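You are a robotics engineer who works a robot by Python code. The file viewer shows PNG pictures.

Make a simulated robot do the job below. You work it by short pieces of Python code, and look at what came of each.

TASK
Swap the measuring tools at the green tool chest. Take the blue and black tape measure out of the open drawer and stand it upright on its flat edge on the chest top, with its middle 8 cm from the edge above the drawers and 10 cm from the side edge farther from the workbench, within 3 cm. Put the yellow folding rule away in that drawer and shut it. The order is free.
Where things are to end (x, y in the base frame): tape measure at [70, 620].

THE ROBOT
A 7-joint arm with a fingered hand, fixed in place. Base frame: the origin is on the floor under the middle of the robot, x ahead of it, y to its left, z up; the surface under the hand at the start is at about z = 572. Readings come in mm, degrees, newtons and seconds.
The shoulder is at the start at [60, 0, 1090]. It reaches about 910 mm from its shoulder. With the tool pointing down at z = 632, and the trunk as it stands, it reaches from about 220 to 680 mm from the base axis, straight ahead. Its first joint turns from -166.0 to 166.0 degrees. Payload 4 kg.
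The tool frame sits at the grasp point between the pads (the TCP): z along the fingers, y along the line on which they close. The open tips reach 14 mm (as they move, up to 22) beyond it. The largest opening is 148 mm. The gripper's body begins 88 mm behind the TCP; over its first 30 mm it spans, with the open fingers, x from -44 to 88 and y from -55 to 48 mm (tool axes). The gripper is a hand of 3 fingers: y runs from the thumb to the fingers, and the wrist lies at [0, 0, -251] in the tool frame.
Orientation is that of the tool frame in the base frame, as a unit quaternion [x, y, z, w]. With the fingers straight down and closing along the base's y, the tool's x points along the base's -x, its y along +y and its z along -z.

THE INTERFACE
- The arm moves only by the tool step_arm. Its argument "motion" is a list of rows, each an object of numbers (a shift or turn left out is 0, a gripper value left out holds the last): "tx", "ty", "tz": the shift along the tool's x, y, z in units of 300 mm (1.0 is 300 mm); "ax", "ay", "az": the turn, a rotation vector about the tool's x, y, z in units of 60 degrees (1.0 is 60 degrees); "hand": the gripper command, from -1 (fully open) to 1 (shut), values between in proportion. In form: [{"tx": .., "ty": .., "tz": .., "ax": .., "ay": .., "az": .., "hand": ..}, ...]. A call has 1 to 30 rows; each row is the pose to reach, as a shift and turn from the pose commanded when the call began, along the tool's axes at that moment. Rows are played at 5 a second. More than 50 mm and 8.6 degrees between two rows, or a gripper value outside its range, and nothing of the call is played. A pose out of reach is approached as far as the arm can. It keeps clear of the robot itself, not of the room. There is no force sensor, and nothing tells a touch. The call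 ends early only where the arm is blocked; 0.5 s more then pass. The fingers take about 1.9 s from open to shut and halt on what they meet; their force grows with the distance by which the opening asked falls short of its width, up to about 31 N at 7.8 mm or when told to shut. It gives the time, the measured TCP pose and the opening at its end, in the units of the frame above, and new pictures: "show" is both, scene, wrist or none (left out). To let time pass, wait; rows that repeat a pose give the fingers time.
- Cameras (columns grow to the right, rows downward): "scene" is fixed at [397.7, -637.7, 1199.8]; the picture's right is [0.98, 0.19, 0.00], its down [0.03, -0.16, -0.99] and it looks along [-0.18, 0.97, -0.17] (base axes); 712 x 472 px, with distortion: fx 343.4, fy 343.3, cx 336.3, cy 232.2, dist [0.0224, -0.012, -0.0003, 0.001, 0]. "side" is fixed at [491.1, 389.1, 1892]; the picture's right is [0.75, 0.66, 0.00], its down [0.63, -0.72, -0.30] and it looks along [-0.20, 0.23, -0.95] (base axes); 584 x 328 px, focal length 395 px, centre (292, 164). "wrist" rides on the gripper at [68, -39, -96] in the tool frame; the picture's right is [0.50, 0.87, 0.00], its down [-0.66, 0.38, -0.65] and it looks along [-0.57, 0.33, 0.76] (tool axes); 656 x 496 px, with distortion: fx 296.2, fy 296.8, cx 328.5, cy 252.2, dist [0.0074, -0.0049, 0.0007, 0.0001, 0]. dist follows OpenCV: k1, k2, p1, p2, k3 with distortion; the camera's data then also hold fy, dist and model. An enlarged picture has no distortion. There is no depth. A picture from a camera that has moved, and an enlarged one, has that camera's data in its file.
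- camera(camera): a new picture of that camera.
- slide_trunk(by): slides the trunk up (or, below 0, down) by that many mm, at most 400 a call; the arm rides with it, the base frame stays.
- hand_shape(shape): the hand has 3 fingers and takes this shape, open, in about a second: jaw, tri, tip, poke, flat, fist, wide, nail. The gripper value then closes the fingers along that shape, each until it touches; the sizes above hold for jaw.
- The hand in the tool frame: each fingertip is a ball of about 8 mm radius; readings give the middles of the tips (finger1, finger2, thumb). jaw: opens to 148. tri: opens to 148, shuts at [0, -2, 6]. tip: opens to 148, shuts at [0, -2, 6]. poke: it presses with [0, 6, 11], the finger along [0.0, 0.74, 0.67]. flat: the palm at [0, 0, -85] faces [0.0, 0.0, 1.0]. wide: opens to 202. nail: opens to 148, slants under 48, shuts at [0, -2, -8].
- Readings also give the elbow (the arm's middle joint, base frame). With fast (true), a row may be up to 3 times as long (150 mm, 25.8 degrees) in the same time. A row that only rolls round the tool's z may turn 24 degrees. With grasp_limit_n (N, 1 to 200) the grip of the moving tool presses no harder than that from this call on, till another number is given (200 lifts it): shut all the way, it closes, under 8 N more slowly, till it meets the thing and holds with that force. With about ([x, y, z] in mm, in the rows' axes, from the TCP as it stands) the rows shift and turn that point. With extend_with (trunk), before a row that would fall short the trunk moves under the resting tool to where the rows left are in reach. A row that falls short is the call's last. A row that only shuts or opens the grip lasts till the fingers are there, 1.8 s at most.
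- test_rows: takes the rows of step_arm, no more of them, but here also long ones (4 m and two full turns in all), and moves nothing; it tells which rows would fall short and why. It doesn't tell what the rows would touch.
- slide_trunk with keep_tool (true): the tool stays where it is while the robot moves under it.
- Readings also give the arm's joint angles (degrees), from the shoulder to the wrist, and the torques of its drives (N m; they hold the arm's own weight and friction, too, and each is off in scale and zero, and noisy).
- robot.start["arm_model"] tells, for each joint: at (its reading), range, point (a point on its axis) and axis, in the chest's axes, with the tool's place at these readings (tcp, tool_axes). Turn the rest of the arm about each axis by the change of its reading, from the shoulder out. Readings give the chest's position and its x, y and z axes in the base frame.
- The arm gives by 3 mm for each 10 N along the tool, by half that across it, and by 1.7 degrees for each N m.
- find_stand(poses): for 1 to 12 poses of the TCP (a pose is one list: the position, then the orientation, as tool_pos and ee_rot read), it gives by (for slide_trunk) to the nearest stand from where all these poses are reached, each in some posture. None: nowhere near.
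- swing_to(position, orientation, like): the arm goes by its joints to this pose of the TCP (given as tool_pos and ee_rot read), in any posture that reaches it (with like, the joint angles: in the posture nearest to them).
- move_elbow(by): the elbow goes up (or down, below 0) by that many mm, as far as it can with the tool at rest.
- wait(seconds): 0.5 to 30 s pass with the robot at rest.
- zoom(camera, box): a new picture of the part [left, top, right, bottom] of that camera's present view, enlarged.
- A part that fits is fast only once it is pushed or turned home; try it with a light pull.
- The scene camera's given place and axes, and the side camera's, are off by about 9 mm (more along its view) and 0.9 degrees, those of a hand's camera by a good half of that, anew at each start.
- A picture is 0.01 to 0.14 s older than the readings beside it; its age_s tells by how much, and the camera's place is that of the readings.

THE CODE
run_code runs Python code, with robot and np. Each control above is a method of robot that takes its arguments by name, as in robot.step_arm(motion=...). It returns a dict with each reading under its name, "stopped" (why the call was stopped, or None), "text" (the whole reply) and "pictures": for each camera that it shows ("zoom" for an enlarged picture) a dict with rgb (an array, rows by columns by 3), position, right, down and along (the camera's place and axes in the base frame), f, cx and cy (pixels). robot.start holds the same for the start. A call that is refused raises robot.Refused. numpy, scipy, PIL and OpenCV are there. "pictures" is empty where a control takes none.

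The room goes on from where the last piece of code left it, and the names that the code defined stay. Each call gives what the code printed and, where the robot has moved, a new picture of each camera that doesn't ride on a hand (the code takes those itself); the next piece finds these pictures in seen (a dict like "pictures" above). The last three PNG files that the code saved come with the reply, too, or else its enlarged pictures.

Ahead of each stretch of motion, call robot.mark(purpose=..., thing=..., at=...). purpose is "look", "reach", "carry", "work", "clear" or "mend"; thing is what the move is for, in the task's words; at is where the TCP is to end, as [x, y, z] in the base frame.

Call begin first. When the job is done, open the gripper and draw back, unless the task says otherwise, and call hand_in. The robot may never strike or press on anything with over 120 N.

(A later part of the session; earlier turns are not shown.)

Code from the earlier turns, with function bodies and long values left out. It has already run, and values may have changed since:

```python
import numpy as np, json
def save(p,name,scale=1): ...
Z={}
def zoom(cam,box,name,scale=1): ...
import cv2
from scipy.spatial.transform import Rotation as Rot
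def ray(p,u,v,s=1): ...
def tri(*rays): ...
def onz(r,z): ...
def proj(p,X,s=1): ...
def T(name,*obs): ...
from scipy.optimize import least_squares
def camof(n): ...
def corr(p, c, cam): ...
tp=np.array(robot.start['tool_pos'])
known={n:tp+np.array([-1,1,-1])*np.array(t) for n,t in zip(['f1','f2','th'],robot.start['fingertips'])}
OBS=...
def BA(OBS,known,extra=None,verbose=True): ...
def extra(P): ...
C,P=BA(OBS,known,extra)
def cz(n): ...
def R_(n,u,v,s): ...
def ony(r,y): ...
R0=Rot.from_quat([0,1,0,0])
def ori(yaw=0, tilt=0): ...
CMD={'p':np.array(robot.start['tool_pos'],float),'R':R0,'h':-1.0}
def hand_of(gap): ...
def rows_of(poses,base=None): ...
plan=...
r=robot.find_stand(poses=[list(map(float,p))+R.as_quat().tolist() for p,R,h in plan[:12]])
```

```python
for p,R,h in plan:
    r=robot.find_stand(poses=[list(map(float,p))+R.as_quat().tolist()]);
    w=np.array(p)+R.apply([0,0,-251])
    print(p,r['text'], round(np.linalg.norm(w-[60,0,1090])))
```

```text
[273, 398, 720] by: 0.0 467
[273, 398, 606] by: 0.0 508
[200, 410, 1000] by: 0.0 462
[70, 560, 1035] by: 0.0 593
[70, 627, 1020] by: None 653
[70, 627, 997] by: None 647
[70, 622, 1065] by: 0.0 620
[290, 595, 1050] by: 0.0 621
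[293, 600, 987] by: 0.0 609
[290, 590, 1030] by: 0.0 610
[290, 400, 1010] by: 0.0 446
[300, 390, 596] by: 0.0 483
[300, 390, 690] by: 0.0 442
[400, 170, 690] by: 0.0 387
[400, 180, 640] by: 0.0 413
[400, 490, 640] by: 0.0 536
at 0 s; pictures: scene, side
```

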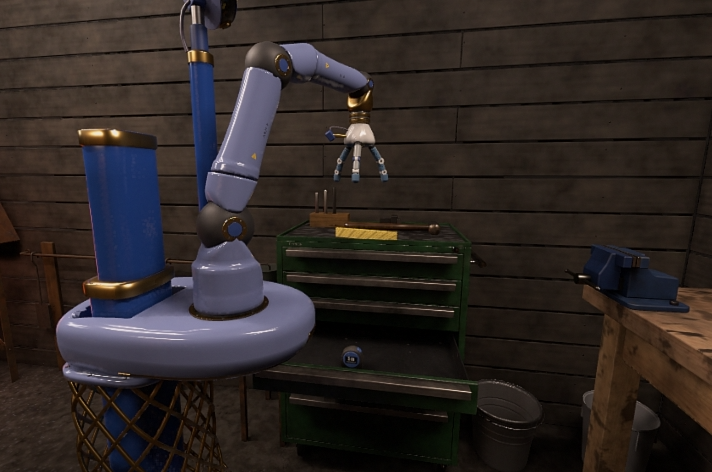

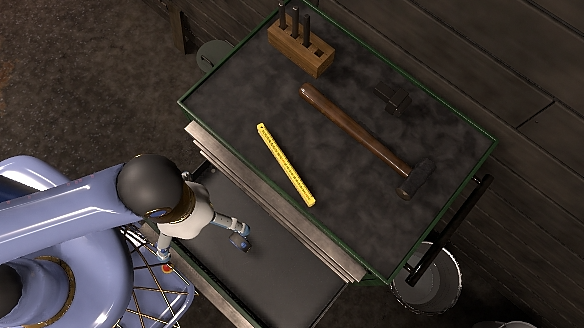

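```python
for y,z in [(627,1020),(635,997),(642,997),(650,997),(660,997)]:
    r=robot.test_rows(motion=rows_of([([70,560,1035],ori(),None),([70,y,z],ori(),None)]));print(y,z,r['text'][:400])
```

```text
627 1020 every row is in reach
fingertips at the last pose, as now bent (base frame): [[-1.0, 668.0, 1013.0], [141.0, 668.0, 1013.0], [70.0, 545.0, 1013.0]]
635 997 every row is in reach
fingertips at the last pose, as now bent (base frame): [[-1.0, 676.0, 990.0], [141.0, 676.0, 990.0], [70.0, 553.0, 990.0]]
642 997 every row is in reach
fingertips at the last pose, as now bent (base frame): [[-1.0, 683.0, 990.0], [141.0, 683.0, 990.0], [70.0, 560.0, 990.0]]
650 997 would fall short: row 2 (row 2: the arm is stretched; short by 5.0 mm and 0.0 degrees; the last pose is in reach with the trunk moved by 50.0 mm; with extend_with the robot looks for a place from which the rows are in reach)
fingertips at the last pose, as now bent (base frame): [[-1.0, 691.0, 990.0], [141.0, 691.0, 990.0], [70.0, 568.0, 990.0]]
660 997 would fall short: row 2 (row 2: the arm is stretched; short by 16.0 mm and 0.0 degrees; no clear posture reaches the last pose from here; it does with the tool turned by [15.0, 0.0, 0.0] degrees about the base axes; with extend_with the robot looks for a place from which the rows are in reach)
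fingertips at the last pose, as now bent (base frame): [[-1.0, 701.0, 990.0], [141.0, 701.0, 990.0], [70.
at 0 s; pictures: scene, side
```

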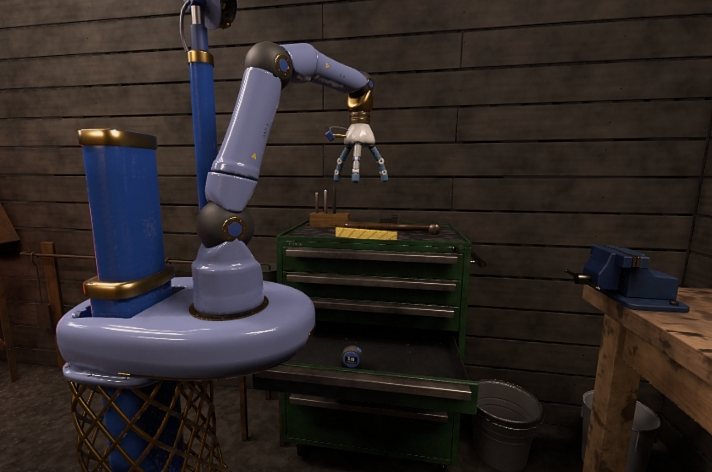

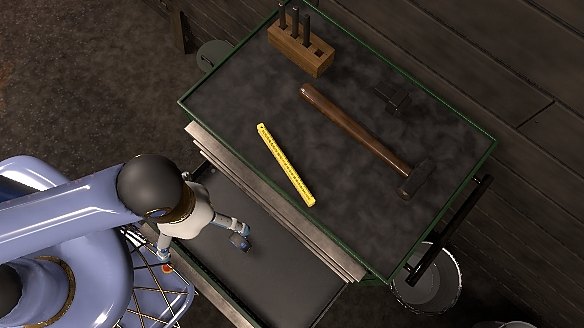

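```python
from scipy.interpolate import PchipInterpolator
def path(way,vmax=44,wmax=7.5,acc=14,v0=8,v1=6,base=None):
    """way: list of (p,R,h or None); smooth curve from the commanded pose, eased at both ends"""
    b=base or CMD
    Ps=[b['p']]+[np.array(w[0],float) for w in way]
    Rv=[np.zeros(3)]+[np.degrees((b['R'].inv()*w[1]).as_rotvec()) for w in way]
    H=[b['h']]
    for w in way: H.append(H[-1] if w[2] is None else w[2])
    Y=np.column_stack([Ps,Rv,H])
    k=vmax/wmax
    seg=np.maximum(np.maximum(np.linalg.norm(np.diff(Y[:,:3],axis=0),axis=1),k*np.linalg.norm(np.diff(Y[:,3:6],axis=0),axis=1)),1e-3)
    t=np.r_[0,np.cumsum(seg)]
    f=PchipInterpolator(t,Y,axis=0)
    tt=np.linspace(0,t[-1],2000);YY=f(tt)
    ds=np.maximum(np.linalg.norm(np.diff(YY[:,:3],axis=0),axis=1),k*np.linalg.norm(np.diff(YY[:,3:6],axis=0),axis=1))
    s=np.r_[0,np.cumsum(ds)];L=s[-1]
    for n in range(1,200):
        i=np.arange(n);st=np.minimum(np.minimum(v0+acc*i,v1+acc*i[::-1]),vmax).astype(float)
        if st.sum()>=L: break
    ss=np.cumsum(st)*L/st.sum()
    out=[]
    for y in f(np.interp(ss,s,tt)):
        out.append((y[:3],b['R']*Rot.from_rotvec(np.radians(y[3:6])),float(y[6])))
    return out
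LAST={}
def report(r):
    q=Rot.from_quat(r['ee_rot'])
    print('stopped',r['stopped'],'| t',r['time_s'],'pos',r['tool_pos'],'cmd',CMD['p'],'rot err',np.degrees((CMD['R'].inv()*q).as_rotvec()),'gap',r['finger_gap'])
    print(' tips',r['fingertips'],'\n joints',r['joint angles'],'torq',r['joint torques'],'elbow',r['elbow'],'chest',r['chest position'])
def play(poses,show=None,**kw):
    assert len(poses)<=30,len(poses)
    a=dict(motion=rows_of(poses),**kw)
    if show: a['show']=show
    r=robot.step_arm(**a)
    CMD['p']=np.array(poses[-1][0],float);CMD['R']=poses[-1][1]
    if poses[-1][2] is not None: CMD['h']=poses[-1][2]
    LAST['r']=r;report(r)
    if r['stopped']: print(r['text'])
    return r
def wpic(name,scale=1.5):
    p=robot.camera(camera='wrist')['pictures']['wrist'];Z[name]=p;save(p,name+'.png',scale);return p
pp=path([([273,398,690],ori(),hand_of(108))])
print(len(pp))
robot.mark(purpose='reach',thing='tape measure',at=[273,398,606])
r=play(pp)
wpic('w1')
zoom('scene',[292,290,412,400],'s_t1',1.5)
```

```text
15
stopped None | t 3.5 pos [274.7, 398.1, 688.3] cmd [273. 398. 690.] rot err [0. 0. 0.] gap 106.1
 tips [[54.2, 31.0, 6.1], [-54.8, 30.3, 5.7], [0.5, -61.5, 6.2]] 
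 joints [-56.1, 59.7, 7.0, 100.7, -17.3, 20.8, -14.2] torq [-0.31, -17.59, 0.6, -3.2, -0.1, -0.04, -0.1] elbow [230.3, 255.5, 1228.3] chest [-0.1, -0.5, 1089.2]
s_t1 {'position': [397.7, -637.7, 1199.8], 'right': [0.982, 0.186, 0.0], 'down': [0.031, -0.164, -0.986], 'along': [-0.184, 0.969, -0.167], 'f': 1489.2, 'cx': 288.2, 'cy': -250.4, 'age_s': 0.082} (475, 712, 3)
at 4 s; pictures: scene, side, w1.png, s_t1.png
```

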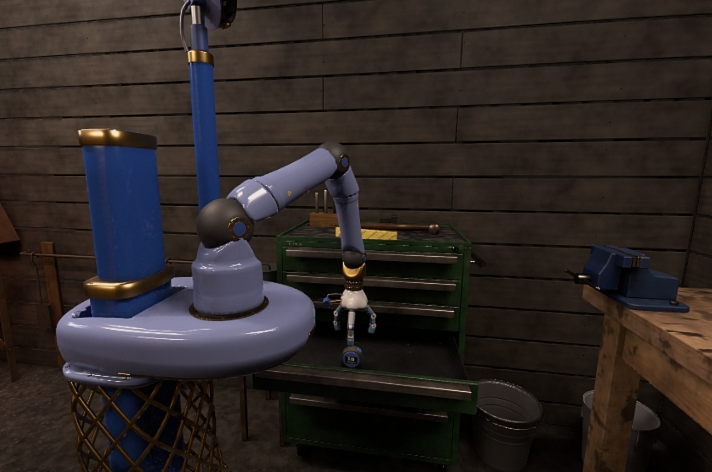

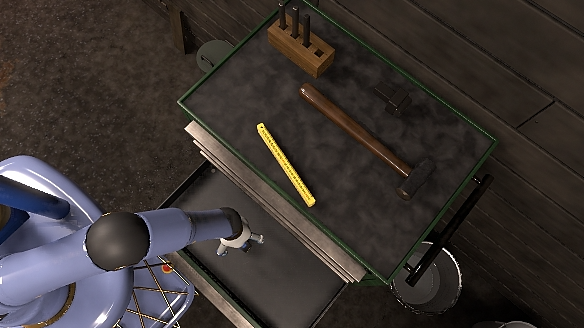

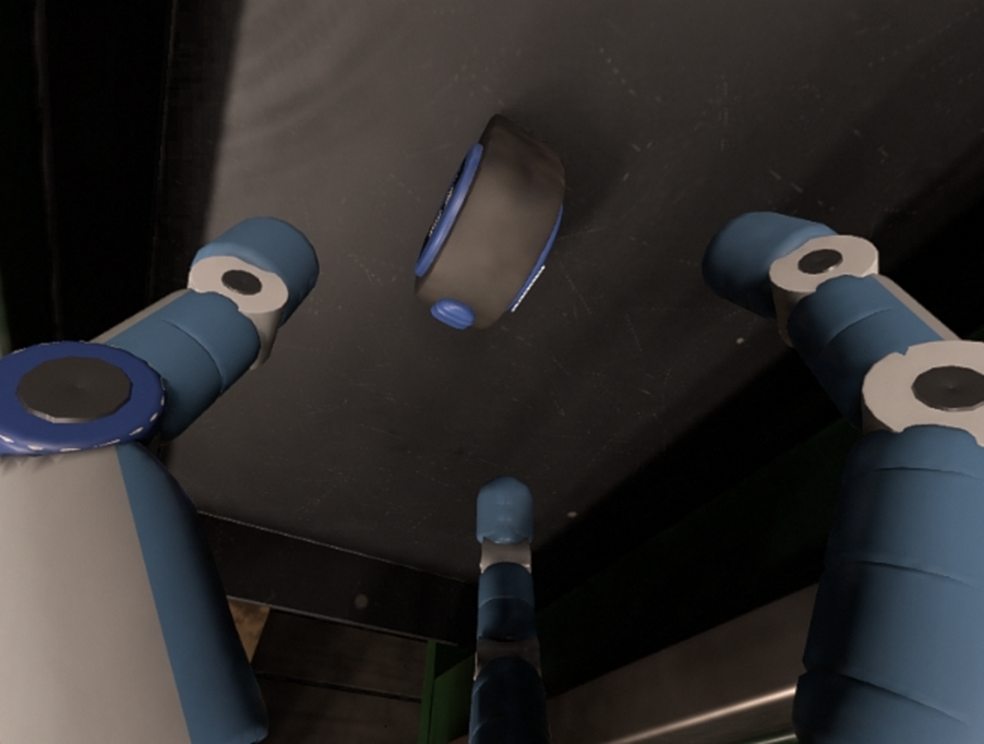

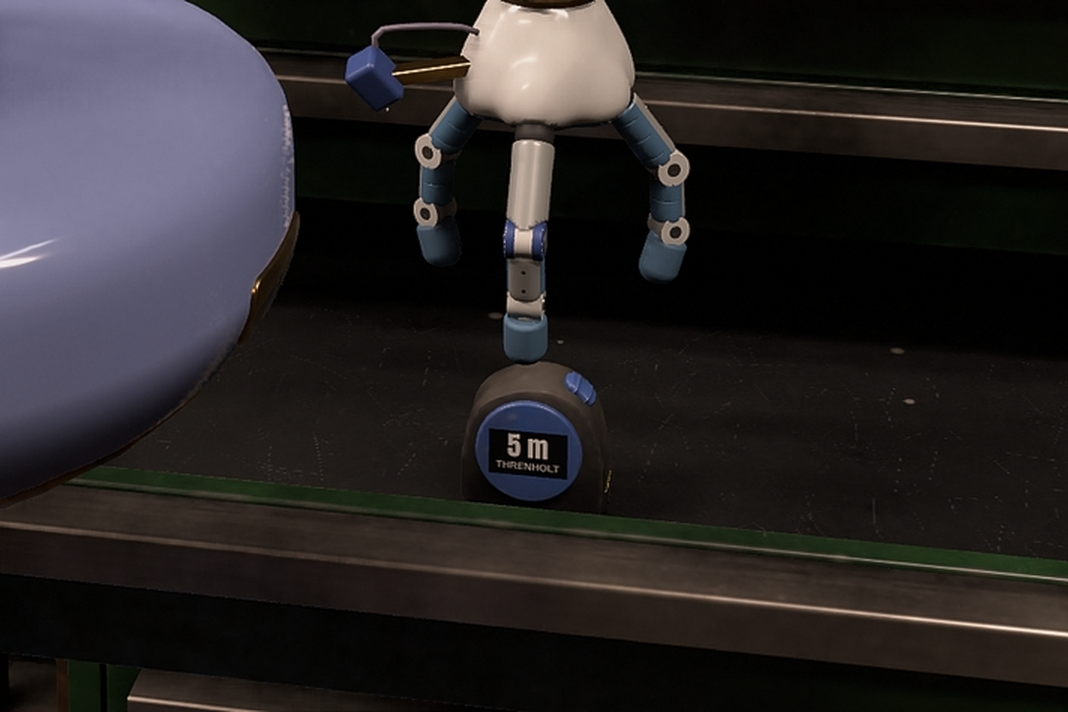

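```python
def tips(r): 
    q=Rot.from_quat(r['ee_rot']);return {n:np.array(r['tool_pos'])+q.apply(t) for n,t in zip(['f1','f2','th'],r['fingertips'])}
tp1=tips(LAST['r'])
print(Z['w1']['position'])
for n,X in tp1.items(): print(n,X,'scene',proj(cz('s_t1'),X,1.5),'wrist',proj(cz('w1'),X,1.5),proj(Z['w1'],X,1.5))
for n,X in dict(button=P['button'],spot=P['spot'],dA=[245.6,373.6,607],dB=[299,374.7,607],clip1=[263.3,411.4,625],clip2=[285,411.6,625],cA1=[238.2,376.8,580]).items():
    print(n,proj(cz('w1'),X,1.5),proj(cz('s_t1'),X,1.5))
print(tri(R_('w1',453,313,1.5),R_('s_t1',580,387,1.5),R_('d_tape',598,444,2)))
print('clip',tri(R_('w1',544,266,1.5),R_('w_tape',612,417,1.5)),tri(R_('w1',513,311,1.5),R_('w_tape',555,525,1.5)))
zoom('wrist',[250,60,410,230],'w1z',1.5)
```

```text
[206.6 359.4 783.9]
f1 [220.5 429.1 682.2] scene [444.2 251.8] wrist [735.5 248.4] [713.8 249.3]
f2 [329.5 428.4 682.6] scene [655.4 268.8] wrist [496.3 490. ] [488.3 484.3]
th [274.2 336.6 682.1] scene [523.4 347.1] wrist [276.2 248.9] [271.7 249.9]
button [454.8 308.6] [579.3 386.7]
spot [511.9 494.7] [909.5 401.1]
dA [481.1 139.6] [474.7 447. ]
dB [421.8 263. ] [582.1 456.1]
clip1 [545.9 253.9] [520.6 378.9]
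clip2 [515.4 298.4] [563.  382.5]
cA1 [498.9 108.8] [460.7 492.1]
(array([296.1, 390.3, 635.8]), [0.9095032935223809, 0.6904086425646828, 0.5892376927111349])
clip (array([262.8, 409.4, 637.5]), [0.4232531798762644, 0.42325317987634964]) (array([284. , 409.7, 637.3]), [0.28789679377844996, 0.2878967937784574])
w1z {'position': [206.6, 359.4, 783.9], 'right': [-0.5, 0.866, 0.0], 'down': [0.654, 0.378, 0.655], 'along': [0.567, 0.328, -0.755], 'f': 876.8, 'cx': 323.5, 'cy': 567.0, 'age_s': 0.093} (502, 656, 3)
at 4 s; pictures: w1z.png
```

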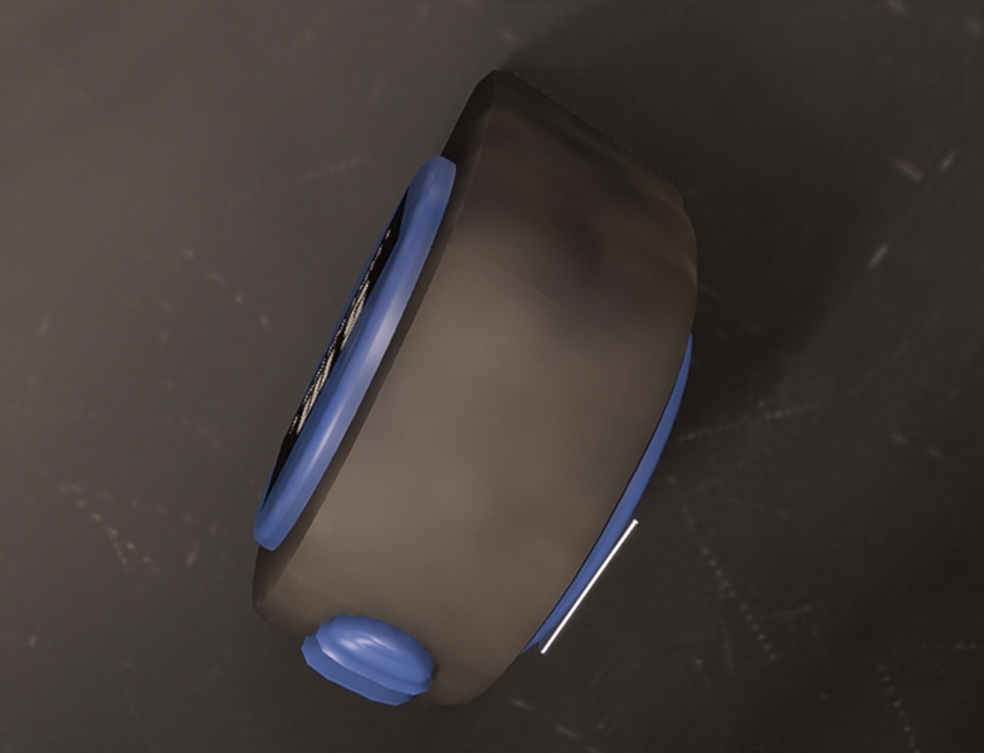

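```python
g=[272.4,397.7,607.5]
pp=path([(g,ori(),hand_of(90))],vmax=28,acc=10,v0=10,v1=5)
pp+=[(np.array(g),ori(),1.0)]
print(len(pp))
r=play(pp,grasp_limit_n=18)
wpic('w2')
zoom('scene',[292,310,412,390],'s_t2',1.5)
```

```text
7
stopped None | t 7.2 pos [271.4, 399.2, 607.4] cmd [272.4 397.7 607.5] rot err [0. 0. 0.] gap 43.8
 tips [[23.0, 14.2, 6.2], [-25.7, 14.4, 6.0], [-0.1, -32.7, 6.1]] 
 joints [-57.9, 71.9, 5.1, 93.0, -18.0, 15.9, -13.2] torq [0.28, -18.53, 0.7, -2.04, -0.1, 0.09, -0.14] elbow [234.4, 281.7, 1159.9] chest [-0.1, -0.4, 1089.2]
s_t2 {'position': [397.7, -637.7, 1199.8], 'right': [0.982, 0.186, 0.0], 'down': [0.031, -0.164, -0.986], 'along': [-0.184, 0.969, -0.167], 'f': 2041.8, 'cx': 263.3, 'cy': -461.0, 'age_s': 0.083} (475, 712, 3)
at 7 s; pictures: scene, side, w2.png, s_t2.png
```

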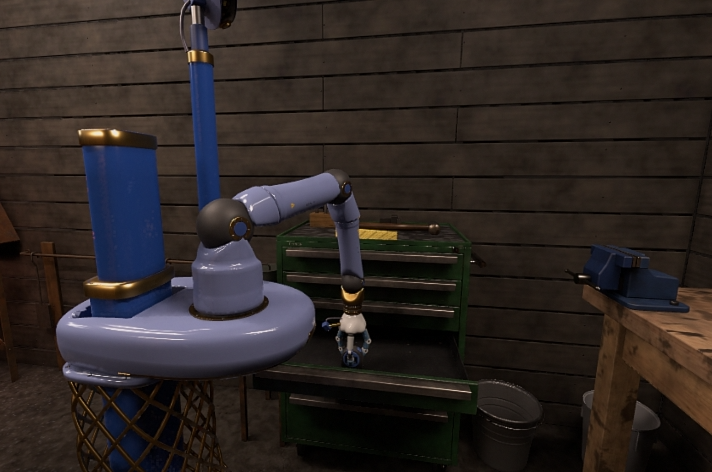

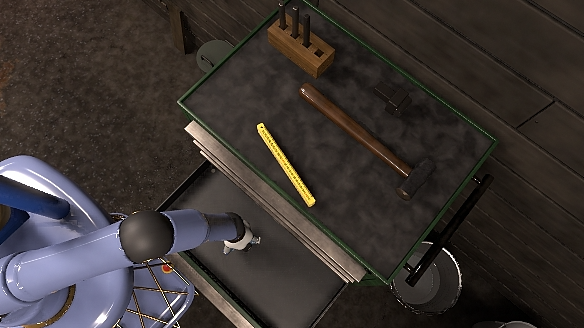

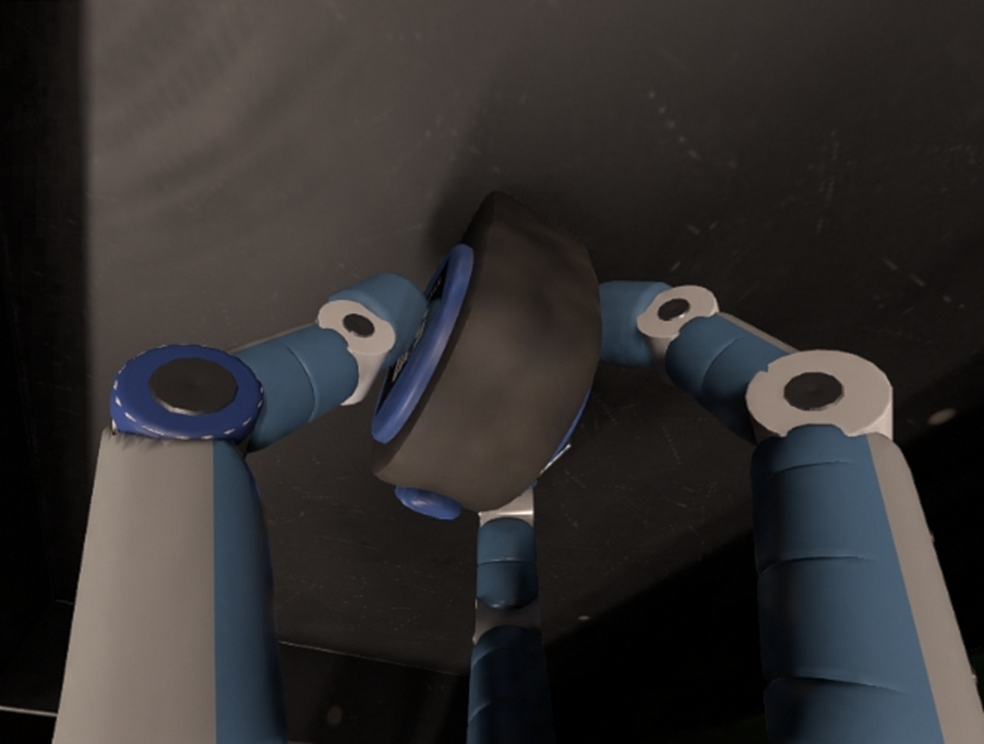

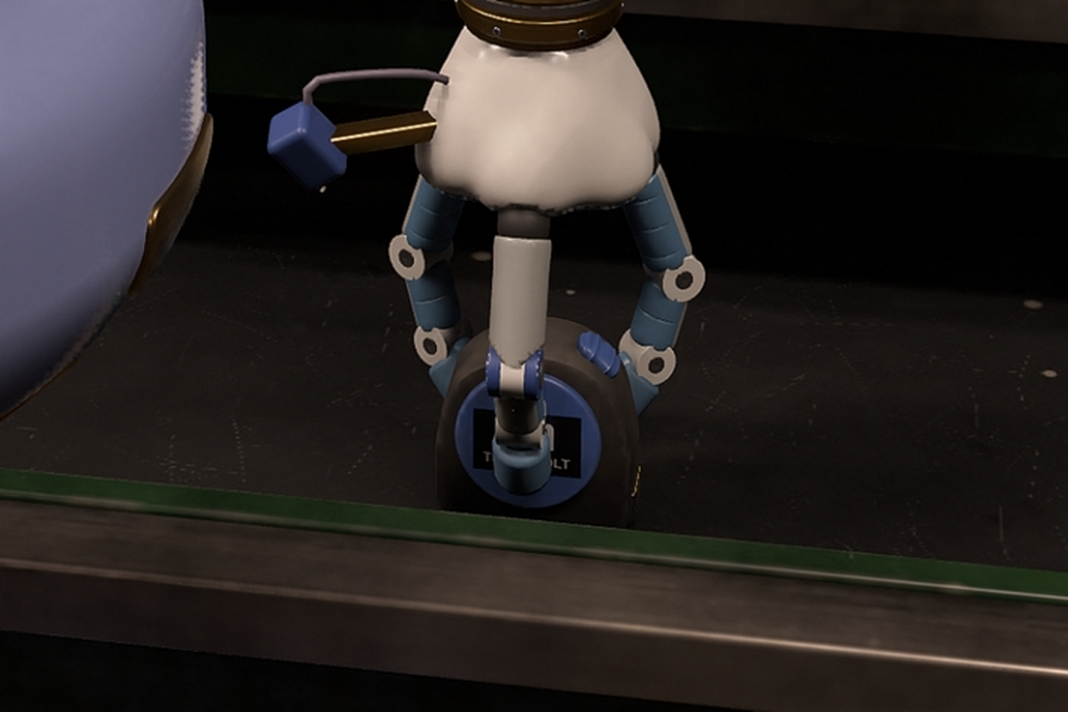

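```python
pp=path([([272,398,690],ori(),None),([225,408,860],ori(),None),([150,450,1005],ori(),None),([90,545,1038],ori(),None),([70,612,1028],ori(),None),([68.5,628,1013],ori(),None)],vmax=42,acc=10,v0=8,v1=6)
print(len(pp)); print(np.array([p[0] for p in pp]))
t=robot.test_rows(motion=rows_of(pp));print(t['text'])
if t['text'].startswith('every'):
    robot.mark(purpose='carry',thing='tape measure',at=[68.5,628,998])
    r=play(pp)
    wpic('w3')
    zoom('scene',[255,185,374,264],'s_t3',1.5)
    zoom('side',[160,40,320,130],'d_t3',2)
```

```text
20
[[ 272.4  397.7  615.1]
 [ 272.4  397.7  632.1]
 [ 272.2  397.8  658.6]
 [ 271.9  398.   694.5]
 [ 267.1  399.   733.9]
 [ 257.1  400.8  772.3]
 [ 244.   403.4  809.8]
 [ 229.9  406.7  846.8]
 [ 216.   410.9  883.8]
 [ 201.1  417.3  920. ]
 [ 184.5  426.1  955. ]
 [ 165.2  438.4  987.5]
 [ 141.5  458.3 1011.9]
 [ 119.8  487.9 1026.6]
 [ 100.7  521.5 1035.8]
 [  85.   557.9 1037.6]
 [  74.6  590.  1033.5]
 [  69.8  613.3 1027.5]
 [  68.7  624.4 1017.4]
 [  68.5  628.  1013. ]]
every row is in reach
fingertips at the last pose, as now bent (base frame): [[45.0, 642.0, 1006.0], [94.0, 643.0, 1006.0], [68.0, 595.0, 1006.0]]
stopped None | t 11.7 pos [68.5, 626.6, 1010.2] cmd [  68.5  628.  1013. ] rot err [0. 0. 0.] gap 36.0
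 tips [[7.4, 10.4, 1.6], [-8.1, 10.8, 0.6], [-0.2, -31.2, 5.4]] 
 joints [-84.1, 57.7, 16.4, 36.2, -13.8, 87.3, 3.7] torq [0.43, -23.02, 1.18, -7.27, -0.1, 0.03, -0.14] elbow [80.7, 301.6, 1240.2] chest [0.1, 1.0, 1089.0]
s_t3 {'position': [397.7, -637.7, 1199.8], 'right': [0.982, 0.186, 0.0], 'down': [0.031, -0.164, -0.986], 'along': [-0.184, 0.969, -0.167], 'f': 2056.3, 'cx': 486.5, 'cy': 283.3, 'age_s': 0.103} (475, 712, 3)
d_t3 {'position': [491.1, 389.1, 1892.0], 'right': [0.752, 0.66, 0.0], 'down': [0.629, -0.716, -0.303], 'along': [-0.2, 0.228, -0.953], 'f': 1438.1, 'cx': 481.5, 'cy': 451.9, 'age_s': 0.093} (328, 584, 3)
at 12 s; pictures: scene, side, w3.png, s_t3.png, d_t3.png
```

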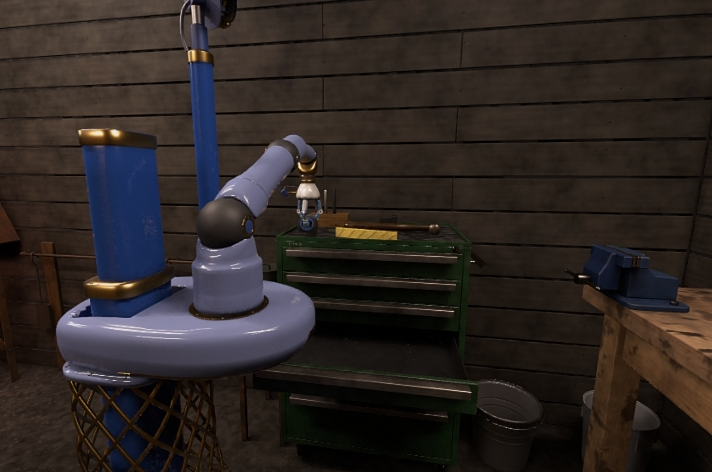

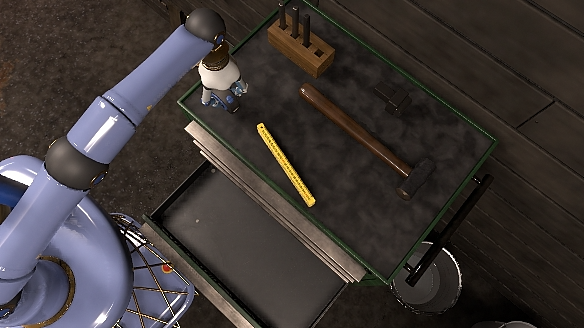

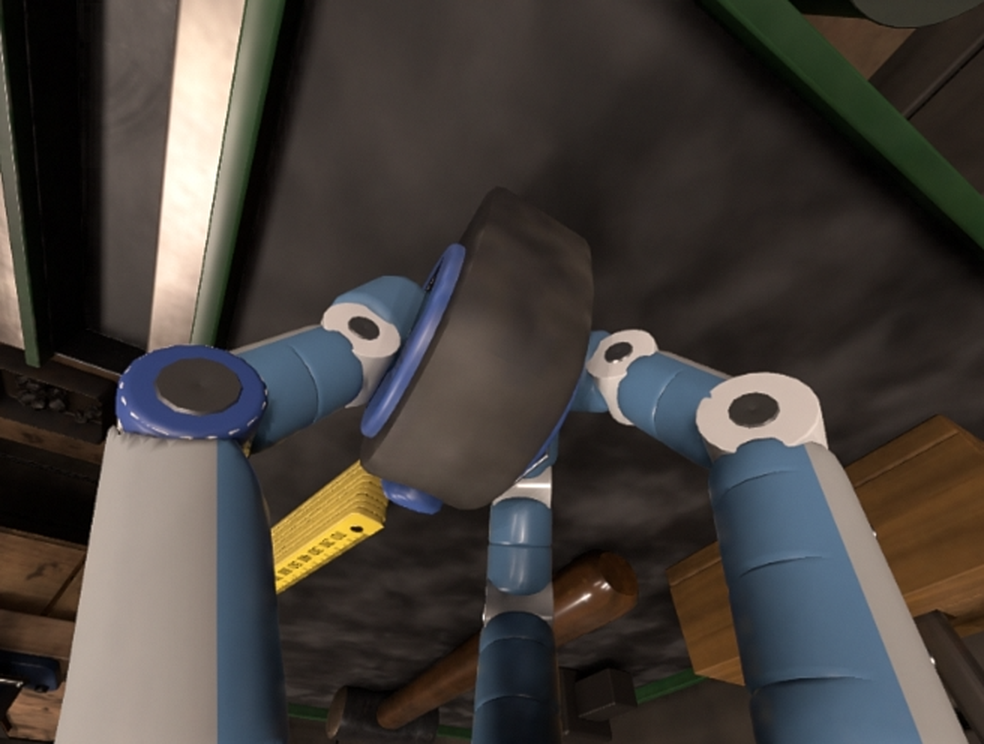

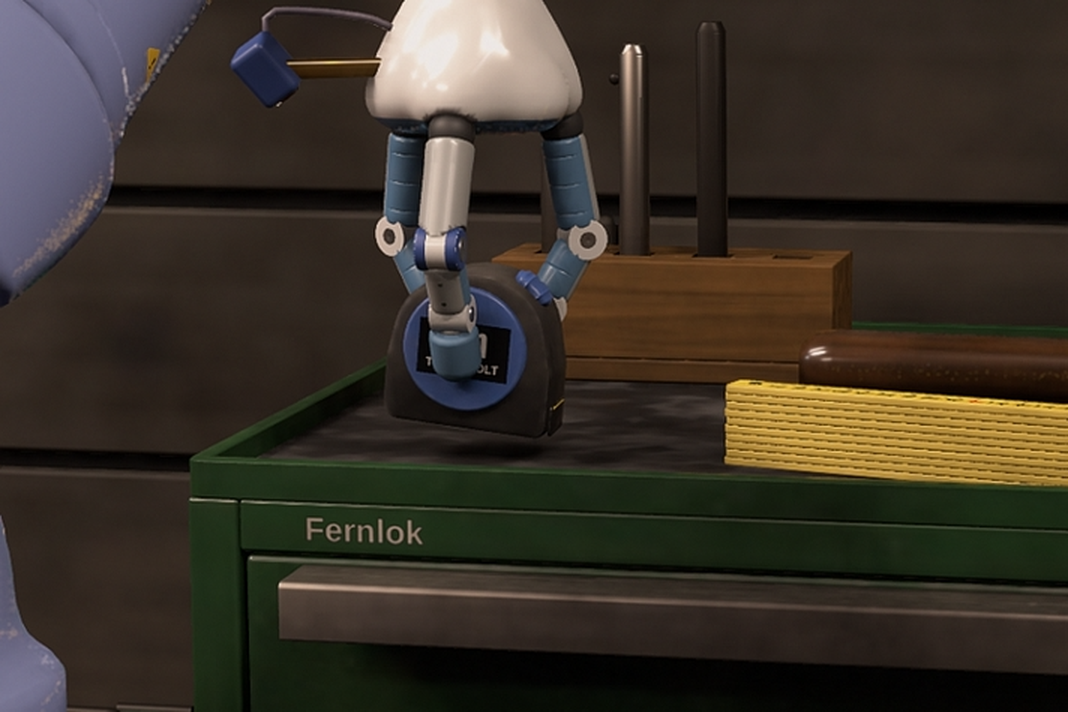

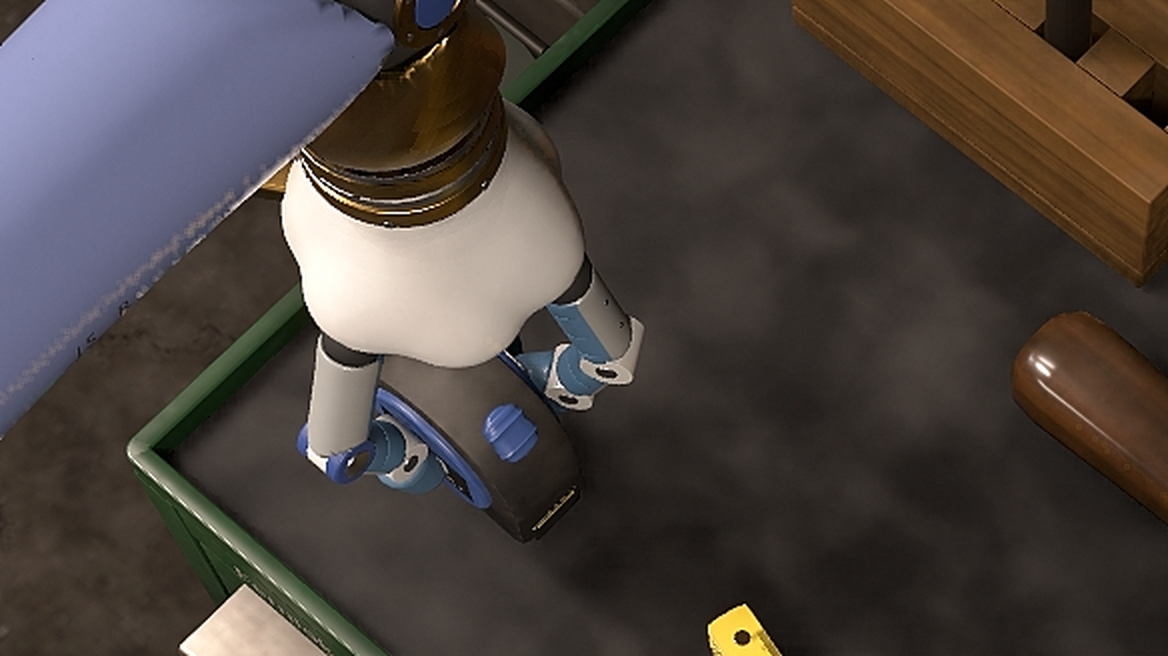

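```python
zoom('scene',[285,205,335,240],'s_t3b',1.5)
zoom('side',[205,85,255,118],'d_t3b',2)
tp3=tips(LAST['r'])
for n,X in tp3.items(): print(n,X,'scene',proj(cz('s_t3'),X,1.5),'side',proj(cz('d_t3'),X,2),'wrist',proj(cz('w3'),X,1.5))
print(Z['w3']['position'])
print('button',tri(R_('s_t3',535,288,1.5),R_('d_t3',511,433,2)))
print('hook a',tri(R_('s_t3',551,406,1.5),R_('d_t3',534,528,2)),'hook b',tri(R_('s_t3',563,400,1.5),R_('d_t3',577,487,2)))
print('corner R',tri(R_('s_t3',543,437,1.5),R_('d_t3',527,542,2)))
print('corner L',tri(R_('s_t3',388,415,1.5),R_('w3',498,187,1.5)))
print('orig hook',tri(R_('s_tape',633,409,1.5),R_('d_tape',629,521,2)),tri(R_('s_tape',639,380,1.5),R_('d_tape',680,466,2)))
print('rule L',tri(R_('w3',357,529,1.5),R_('d_t3',741,637,2),R_('d_rule',372,114,2)))
print('rule Lf bottom',tri(R_('s_t3',724,462,1.5),R_('w3',360,461,1.5)))
print('block', tri(R_('w3',668,573,1.5),R_('d_corner',980,293,2)))
print('mat corner',onz(R_('d_t3',172,452,2),963),onz(R_('d_t3',172,452,2),960))
```

```text
s_t3b {'position': [397.7, -637.7, 1199.8], 'right': [0.982, 0.186, 0.0], 'down': [0.031, -0.164, -0.986], 'along': [-0.184, 0.969, -0.167], 'f': 4665.5, 'cx': 713.0, 'cy': 369.1, 'age_s': 0.103} (475, 712, 3)
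d_t3b {'position': [491.1, 389.1, 1892.0], 'right': [0.752, 0.66, 0.0], 'down': [0.629, -0.716, -0.303], 'along': [-0.2, 0.228, -0.953], 'f': 3922.0, 'cx': 908.2, 'cy': 785.2, 'age_s': 0.093} (328, 584, 3)
f1 [  61.1  637.  1008.6] scene [464.8 338.6] side [488.6 362.4] wrist [549.  359.3]
f2 [  76.6  637.4 1009.6] scene [500.  337.2] side [521.9 387.5] wrist [520.  398.2]
th [  68.7  595.4 1004.8] scene [457. 362.] side [420.1 464.1] wrist [398.5 306.7]
[   0.2  587.6 1107.7]
button (array([  97.2,  616.3, 1034.1]), [0.1672810915099923, 0.16728109151001075])
hook a (array([105.5, 608.7, 985.3]), [0.11634795970619535, 0.1163479597060808]) hook b (array([105.7, 629.8, 984.5]), [0.26477114938318513, 0.2647711493830583])
corner R (array([102.3, 606.4, 972.4]), [0.40650140715960714, 0.4065014071595383])
corner L (array([ 36. , 606.5, 979.8]), [0.767750801878778, 0.7677508018786953])
orig hook (array([310.1, 380.5, 585.7]), [0.4602169725059417, 0.46021697250602395]) (array([310.3, 401.7, 584.8]), [0.44331099813773833, 0.44331099813769664])
rule L (array([189.8, 623.3, 997.3]), [0.5550904817734896, 0.42204832337137127, 0.1931782689110653])
rule Lf bottom (array([180.5, 614.8, 965.4]), [3.237116491875765, 3.237116491875919])
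block (array([193.5, 827.3, 966.1]), [0.5521262719837607, 0.552126271983806])
mat corner [-20.1 550.4 963. ] [-21.7 550.9 960. ]
at 12 s; pictures: s_t3b.png, d_t3b.png
```

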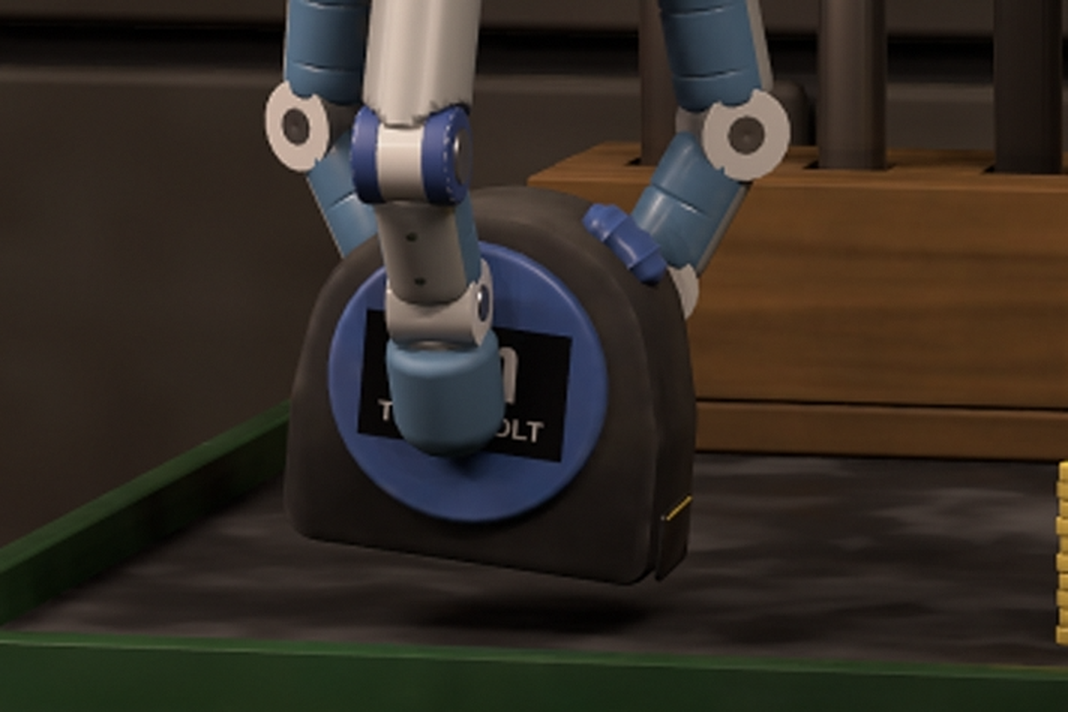

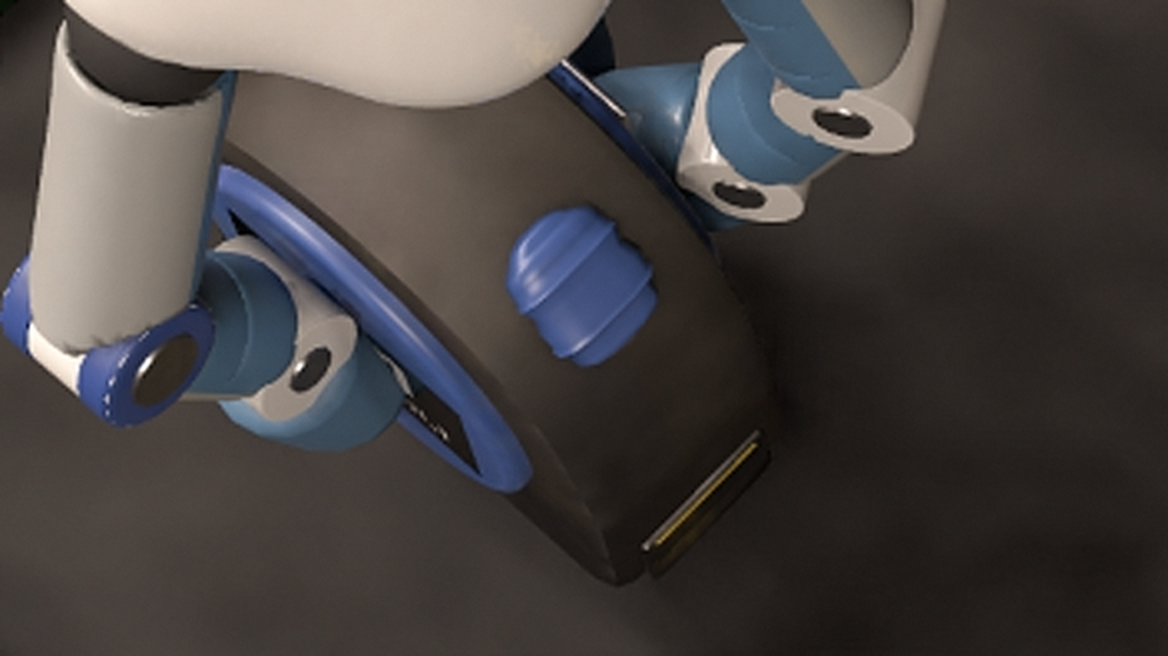

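```python
Rl=Rot.from_euler('y',-6.4,degrees=True)*ori()
pp=[]
for f,dz in [(0.35,2.0),(0.75,5.5),(1,9.0),(1,12),(1,13.8)]:
    pp.append((np.array([68.5-3.1*f,628-0.5*f,1013-dz]),Rot.from_euler('y',-6.4*f,degrees=True)*ori(),CMD['h']))
robot.mark(purpose='carry',thing='tape measure',at=[65,627,998])
r=play(pp)
wpic('w4')
zoom('scene',[280,200,340,245],'s_t4',1.5)
zoom('side',[195,80,265,122],'d_t4',2)
```

```text
stopped None | t 13.2 pos [65.2, 627.9, 998.6] cmd [ 65.4 627.5 999.2] rot err [-0.2 -0.1 -0.1] gap 36.5
 tips [[6.5, 10.3, 1.5], [-8.1, 10.8, 0.6], [0.4, -32.3, 6.5]] 
 joints [-87.6, 57.3, 13.5, 38.9, -17.8, 85.2, 6.6] torq [-0.52, -22.37, 1.05, -7.37, -0.37, 0.08, -0.15] elbow [66.1, 303.6, 1240.1] chest [0.0, 1.0, 1088.9]
s_t4 {'position': [397.7, -637.7, 1199.8], 'right': [0.982, 0.186, 0.0], 'down': [0.031, -0.164, -0.986], 'along': [-0.184, 0.969, -0.167], 'f': 3617.1, 'cx': 632.8, 'cy': 339.5, 'age_s': 0.077} (475, 712, 3)
d_t4 {'position': [491.1, 389.1, 1892.0], 'right': [0.752, 0.66, 0.0], 'down': [0.629, -0.716, -0.303], 'along': [-0.2, 0.228, -0.953], 'f': 3081.5, 'cx': 776.2, 'cy': 656.0, 'age_s': 0.1} (328, 584, 3)
at 13 s; pictures: scene, side, w4.png, s_t4.png, d_t4.png
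```

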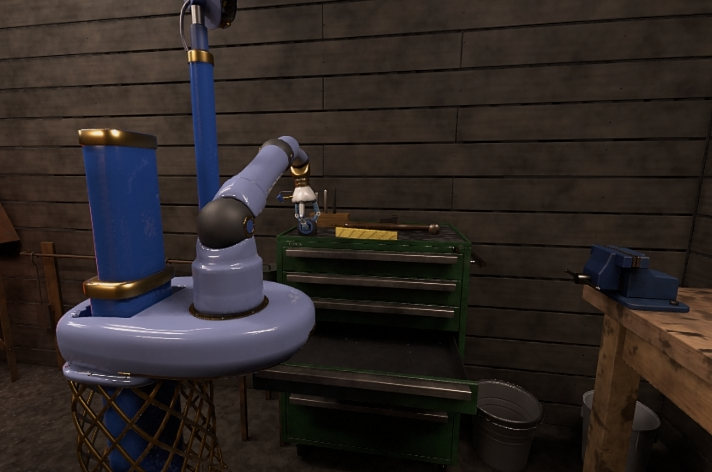

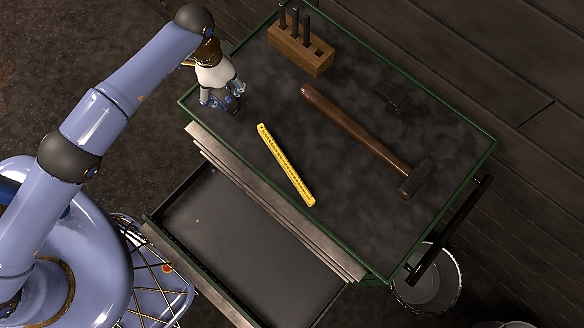

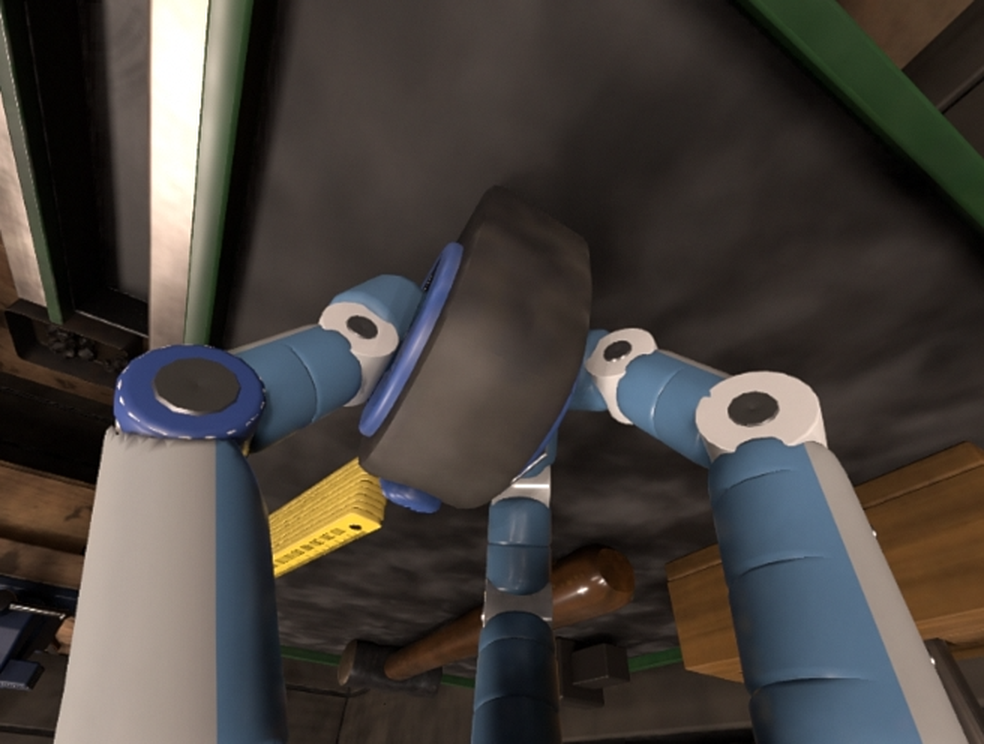

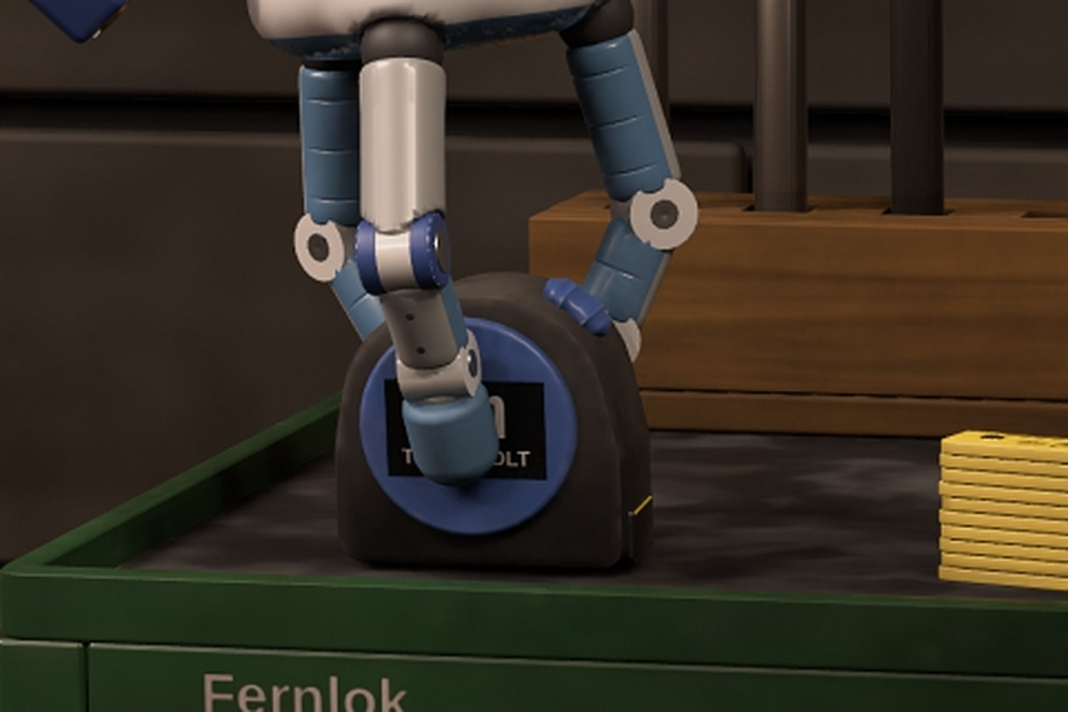

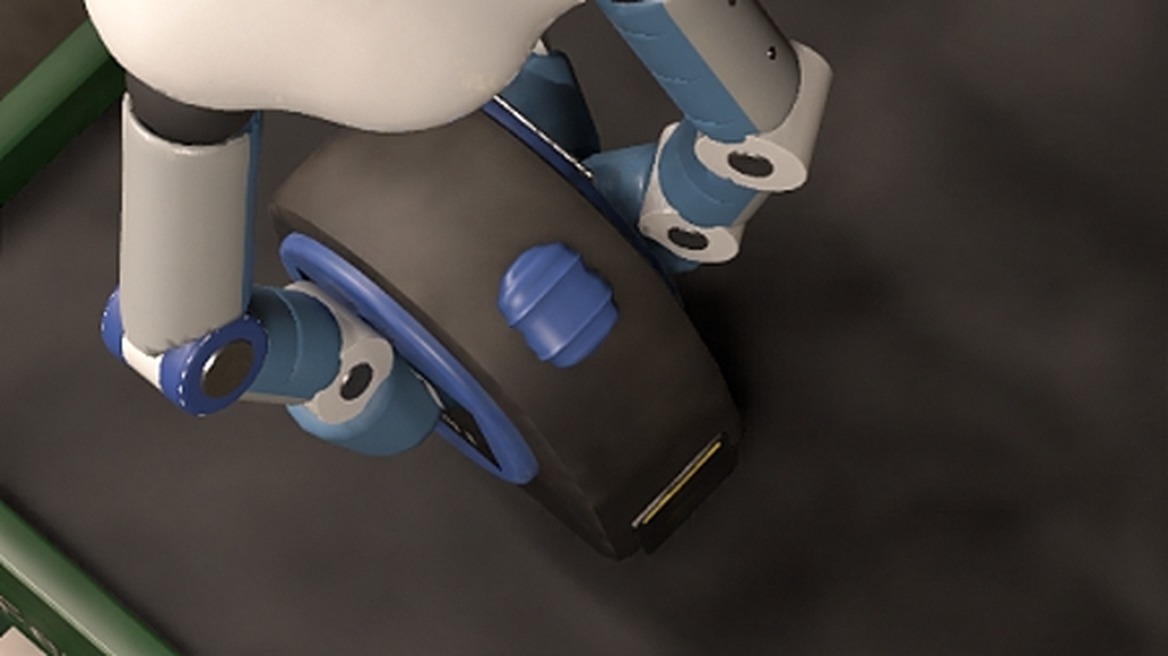

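```python
print('rule foot',ony(R_('s_t4',939,580,1.5),618.4),'rule top',ony(R_('s_t4',941,438,1.5),618.4))
X,e=tri(R_('s_t4',614,567,1.5),R_('d_t4',617,558,2));print('corner R',X,e)
print('foot mid',ony(R_('s_t4',490,564,1.5),X[1]-1),ony(R_('s_t4',365,562,1.5),X[1]-1))
print('hook',tri(R_('s_t4',634,514,1.5),R_('d_t4',645,522,2)),tri(R_('s_t4',651,497,1.5),R_('d_t4',719,444,2)))
print('button',tri(R_('s_t4',578,306,1.5),R_('d_t4',560,304,2)))
print('mat corner',ony(R_('s_t4',120,568,1.5),551))
# mat height from its mottled texture, seen by the hand camera from two places and by the side camera
def ortho(n,z,x0,x1,y0,y1,res=0.5):
    p=cz(n);xs=np.arange(x0,x1,res);ys=np.arange(y0,y1,res)
    G=np.stack(np.meshgrid(xs,ys),-1).reshape(-1,2);G=np.c_[G,np.full(len(G),z)]
    uv=proj(p,G).T.reshape(len(ys),len(xs),2).astype(np.float32)
    g=cv2.cvtColor(p['rgb'],cv2.COLOR_RGB2GRAY).astype(np.float32)
    return cv2.remap(g,uv[...,0],uv[...,1],cv2.INTER_LINEAR)
def hp(a): return cv2.GaussianBlur(a,(0,0),2.5)-cv2.GaussianBlur(a,(0,0),14)
for z in range(954,972,2):
    a=hp(ortho('w3',z,-5,20,575,650));b=hp(ortho('d_corner',z,-5,20,575,650))
    print(z,round(float(np.corrcoef(a.ravel(),b.ravel())[0,1]),3),end=' | ')
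```

```text
rule foot [177.9 618.4 960.6] rule top [178.3 618.4 995. ]
corner R [100.9 605.6 963.5] [0.2376998421293758, 0.2376998421294892]
foot mid [ 70.9 604.6 963.3] [ 39.8 604.6 962.7]
hook (array([104.9, 610.3, 975.7]), [0.13953340688940116, 0.13953340688941748]) (array([104.9, 627.9, 976.9]), [0.2515398553247511, 0.2515398553247452])
button (array([  90.2,  616.2, 1024.8]), [0.0538426073364662, 0.0538426073363914])
mat corner [ -3.7 551.  969.4]
954 -0.019 | 956 0.054 | 958 0.118 | 960 0.166 | 962 0.196 | 964 0.211 | 966 0.215 | 968 0.213 | 970 0.206 |
at 13 s; pictures: none, as the robot has not moved
```

```python
p0=CMD['p'].copy()
r=play([(p0+[0,0,-2.0],Rl,1.0),(p0+[0,0,-3.2],Rl,1.0)])
robot.mark(purpose='clear',thing='tape measure',at=[68,624,1062])
r=play([(CMD['p'].copy(),Rl,hand_of(100))])
wpic('w5')
zoom('scene',[280,200,340,245],'s_t5',1.5)
zoom('side',[195,80,265,122],'d_t5',2)
```

```text
stopped None | t 13.9 pos [66.4, 629.1, 997.6] cmd [ 65.4 627.5 996. ] rot err [-0.2 -0.1 -0.1] gap 36.0
 tips [[6.5, 10.3, 1.5], [-8.1, 10.8, 0.6], [0.4, -32.3, 6.5]] 
 joints [-87.7, 57.7, 13.4, 38.5, -17.8, 85.2, 6.6] torq [-0.09, -20.21, 0.74, -6.25, -0.23, 0.2, -0.17] elbow [64.4, 305.4, 1242.0] chest [0.0, 0.9, 1089.0]
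stopped None | t 15.8 pos [64.5, 628.4, 995.5] cmd [ 65.4 627.5 996. ] rot err [-0.2 -0.1 -0.1] gap 99.5
 tips [[50.0, 29.0, 6.5], [-50.5, 28.8, 5.9], [-0.2, -59.2, 6.1]] 
 joints [-87.7, 57.7, 13.4, 38.6, -17.9, 85.0, 6.6] torq [-0.36, -21.22, 0.88, -6.14, -0.26, 0.01, -0.1] elbow [64.4, 305.4, 1242.0] chest [0.0, 0.9, 1089.0]
s_t5 {'position': [397.7, -637.7, 1199.8], 'right': [0.982, 0.186, 0.0], 'down': [0.031, -0.164, -0.986], 'along': [-0.184, 0.969, -0.167], 'f': 3617.1, 'cx': 632.8, 'cy': 339.5, 'age_s': 0.106} (475, 712, 3)
d_t5 {'position': [491.1, 389.1, 1892.0], 'right': [0.752, 0.66, 0.0], 'down': [0.629, -0.716, -0.303], 'along': [-0.2, 0.228, -0.953], 'f': 3081.5, 'cx': 776.2, 'cy': 656.0, 'age_s': 0.096} (328, 584, 3)
at 16 s; pictures: scene, side, w5.png, s_t5.png, d_t5.png
```

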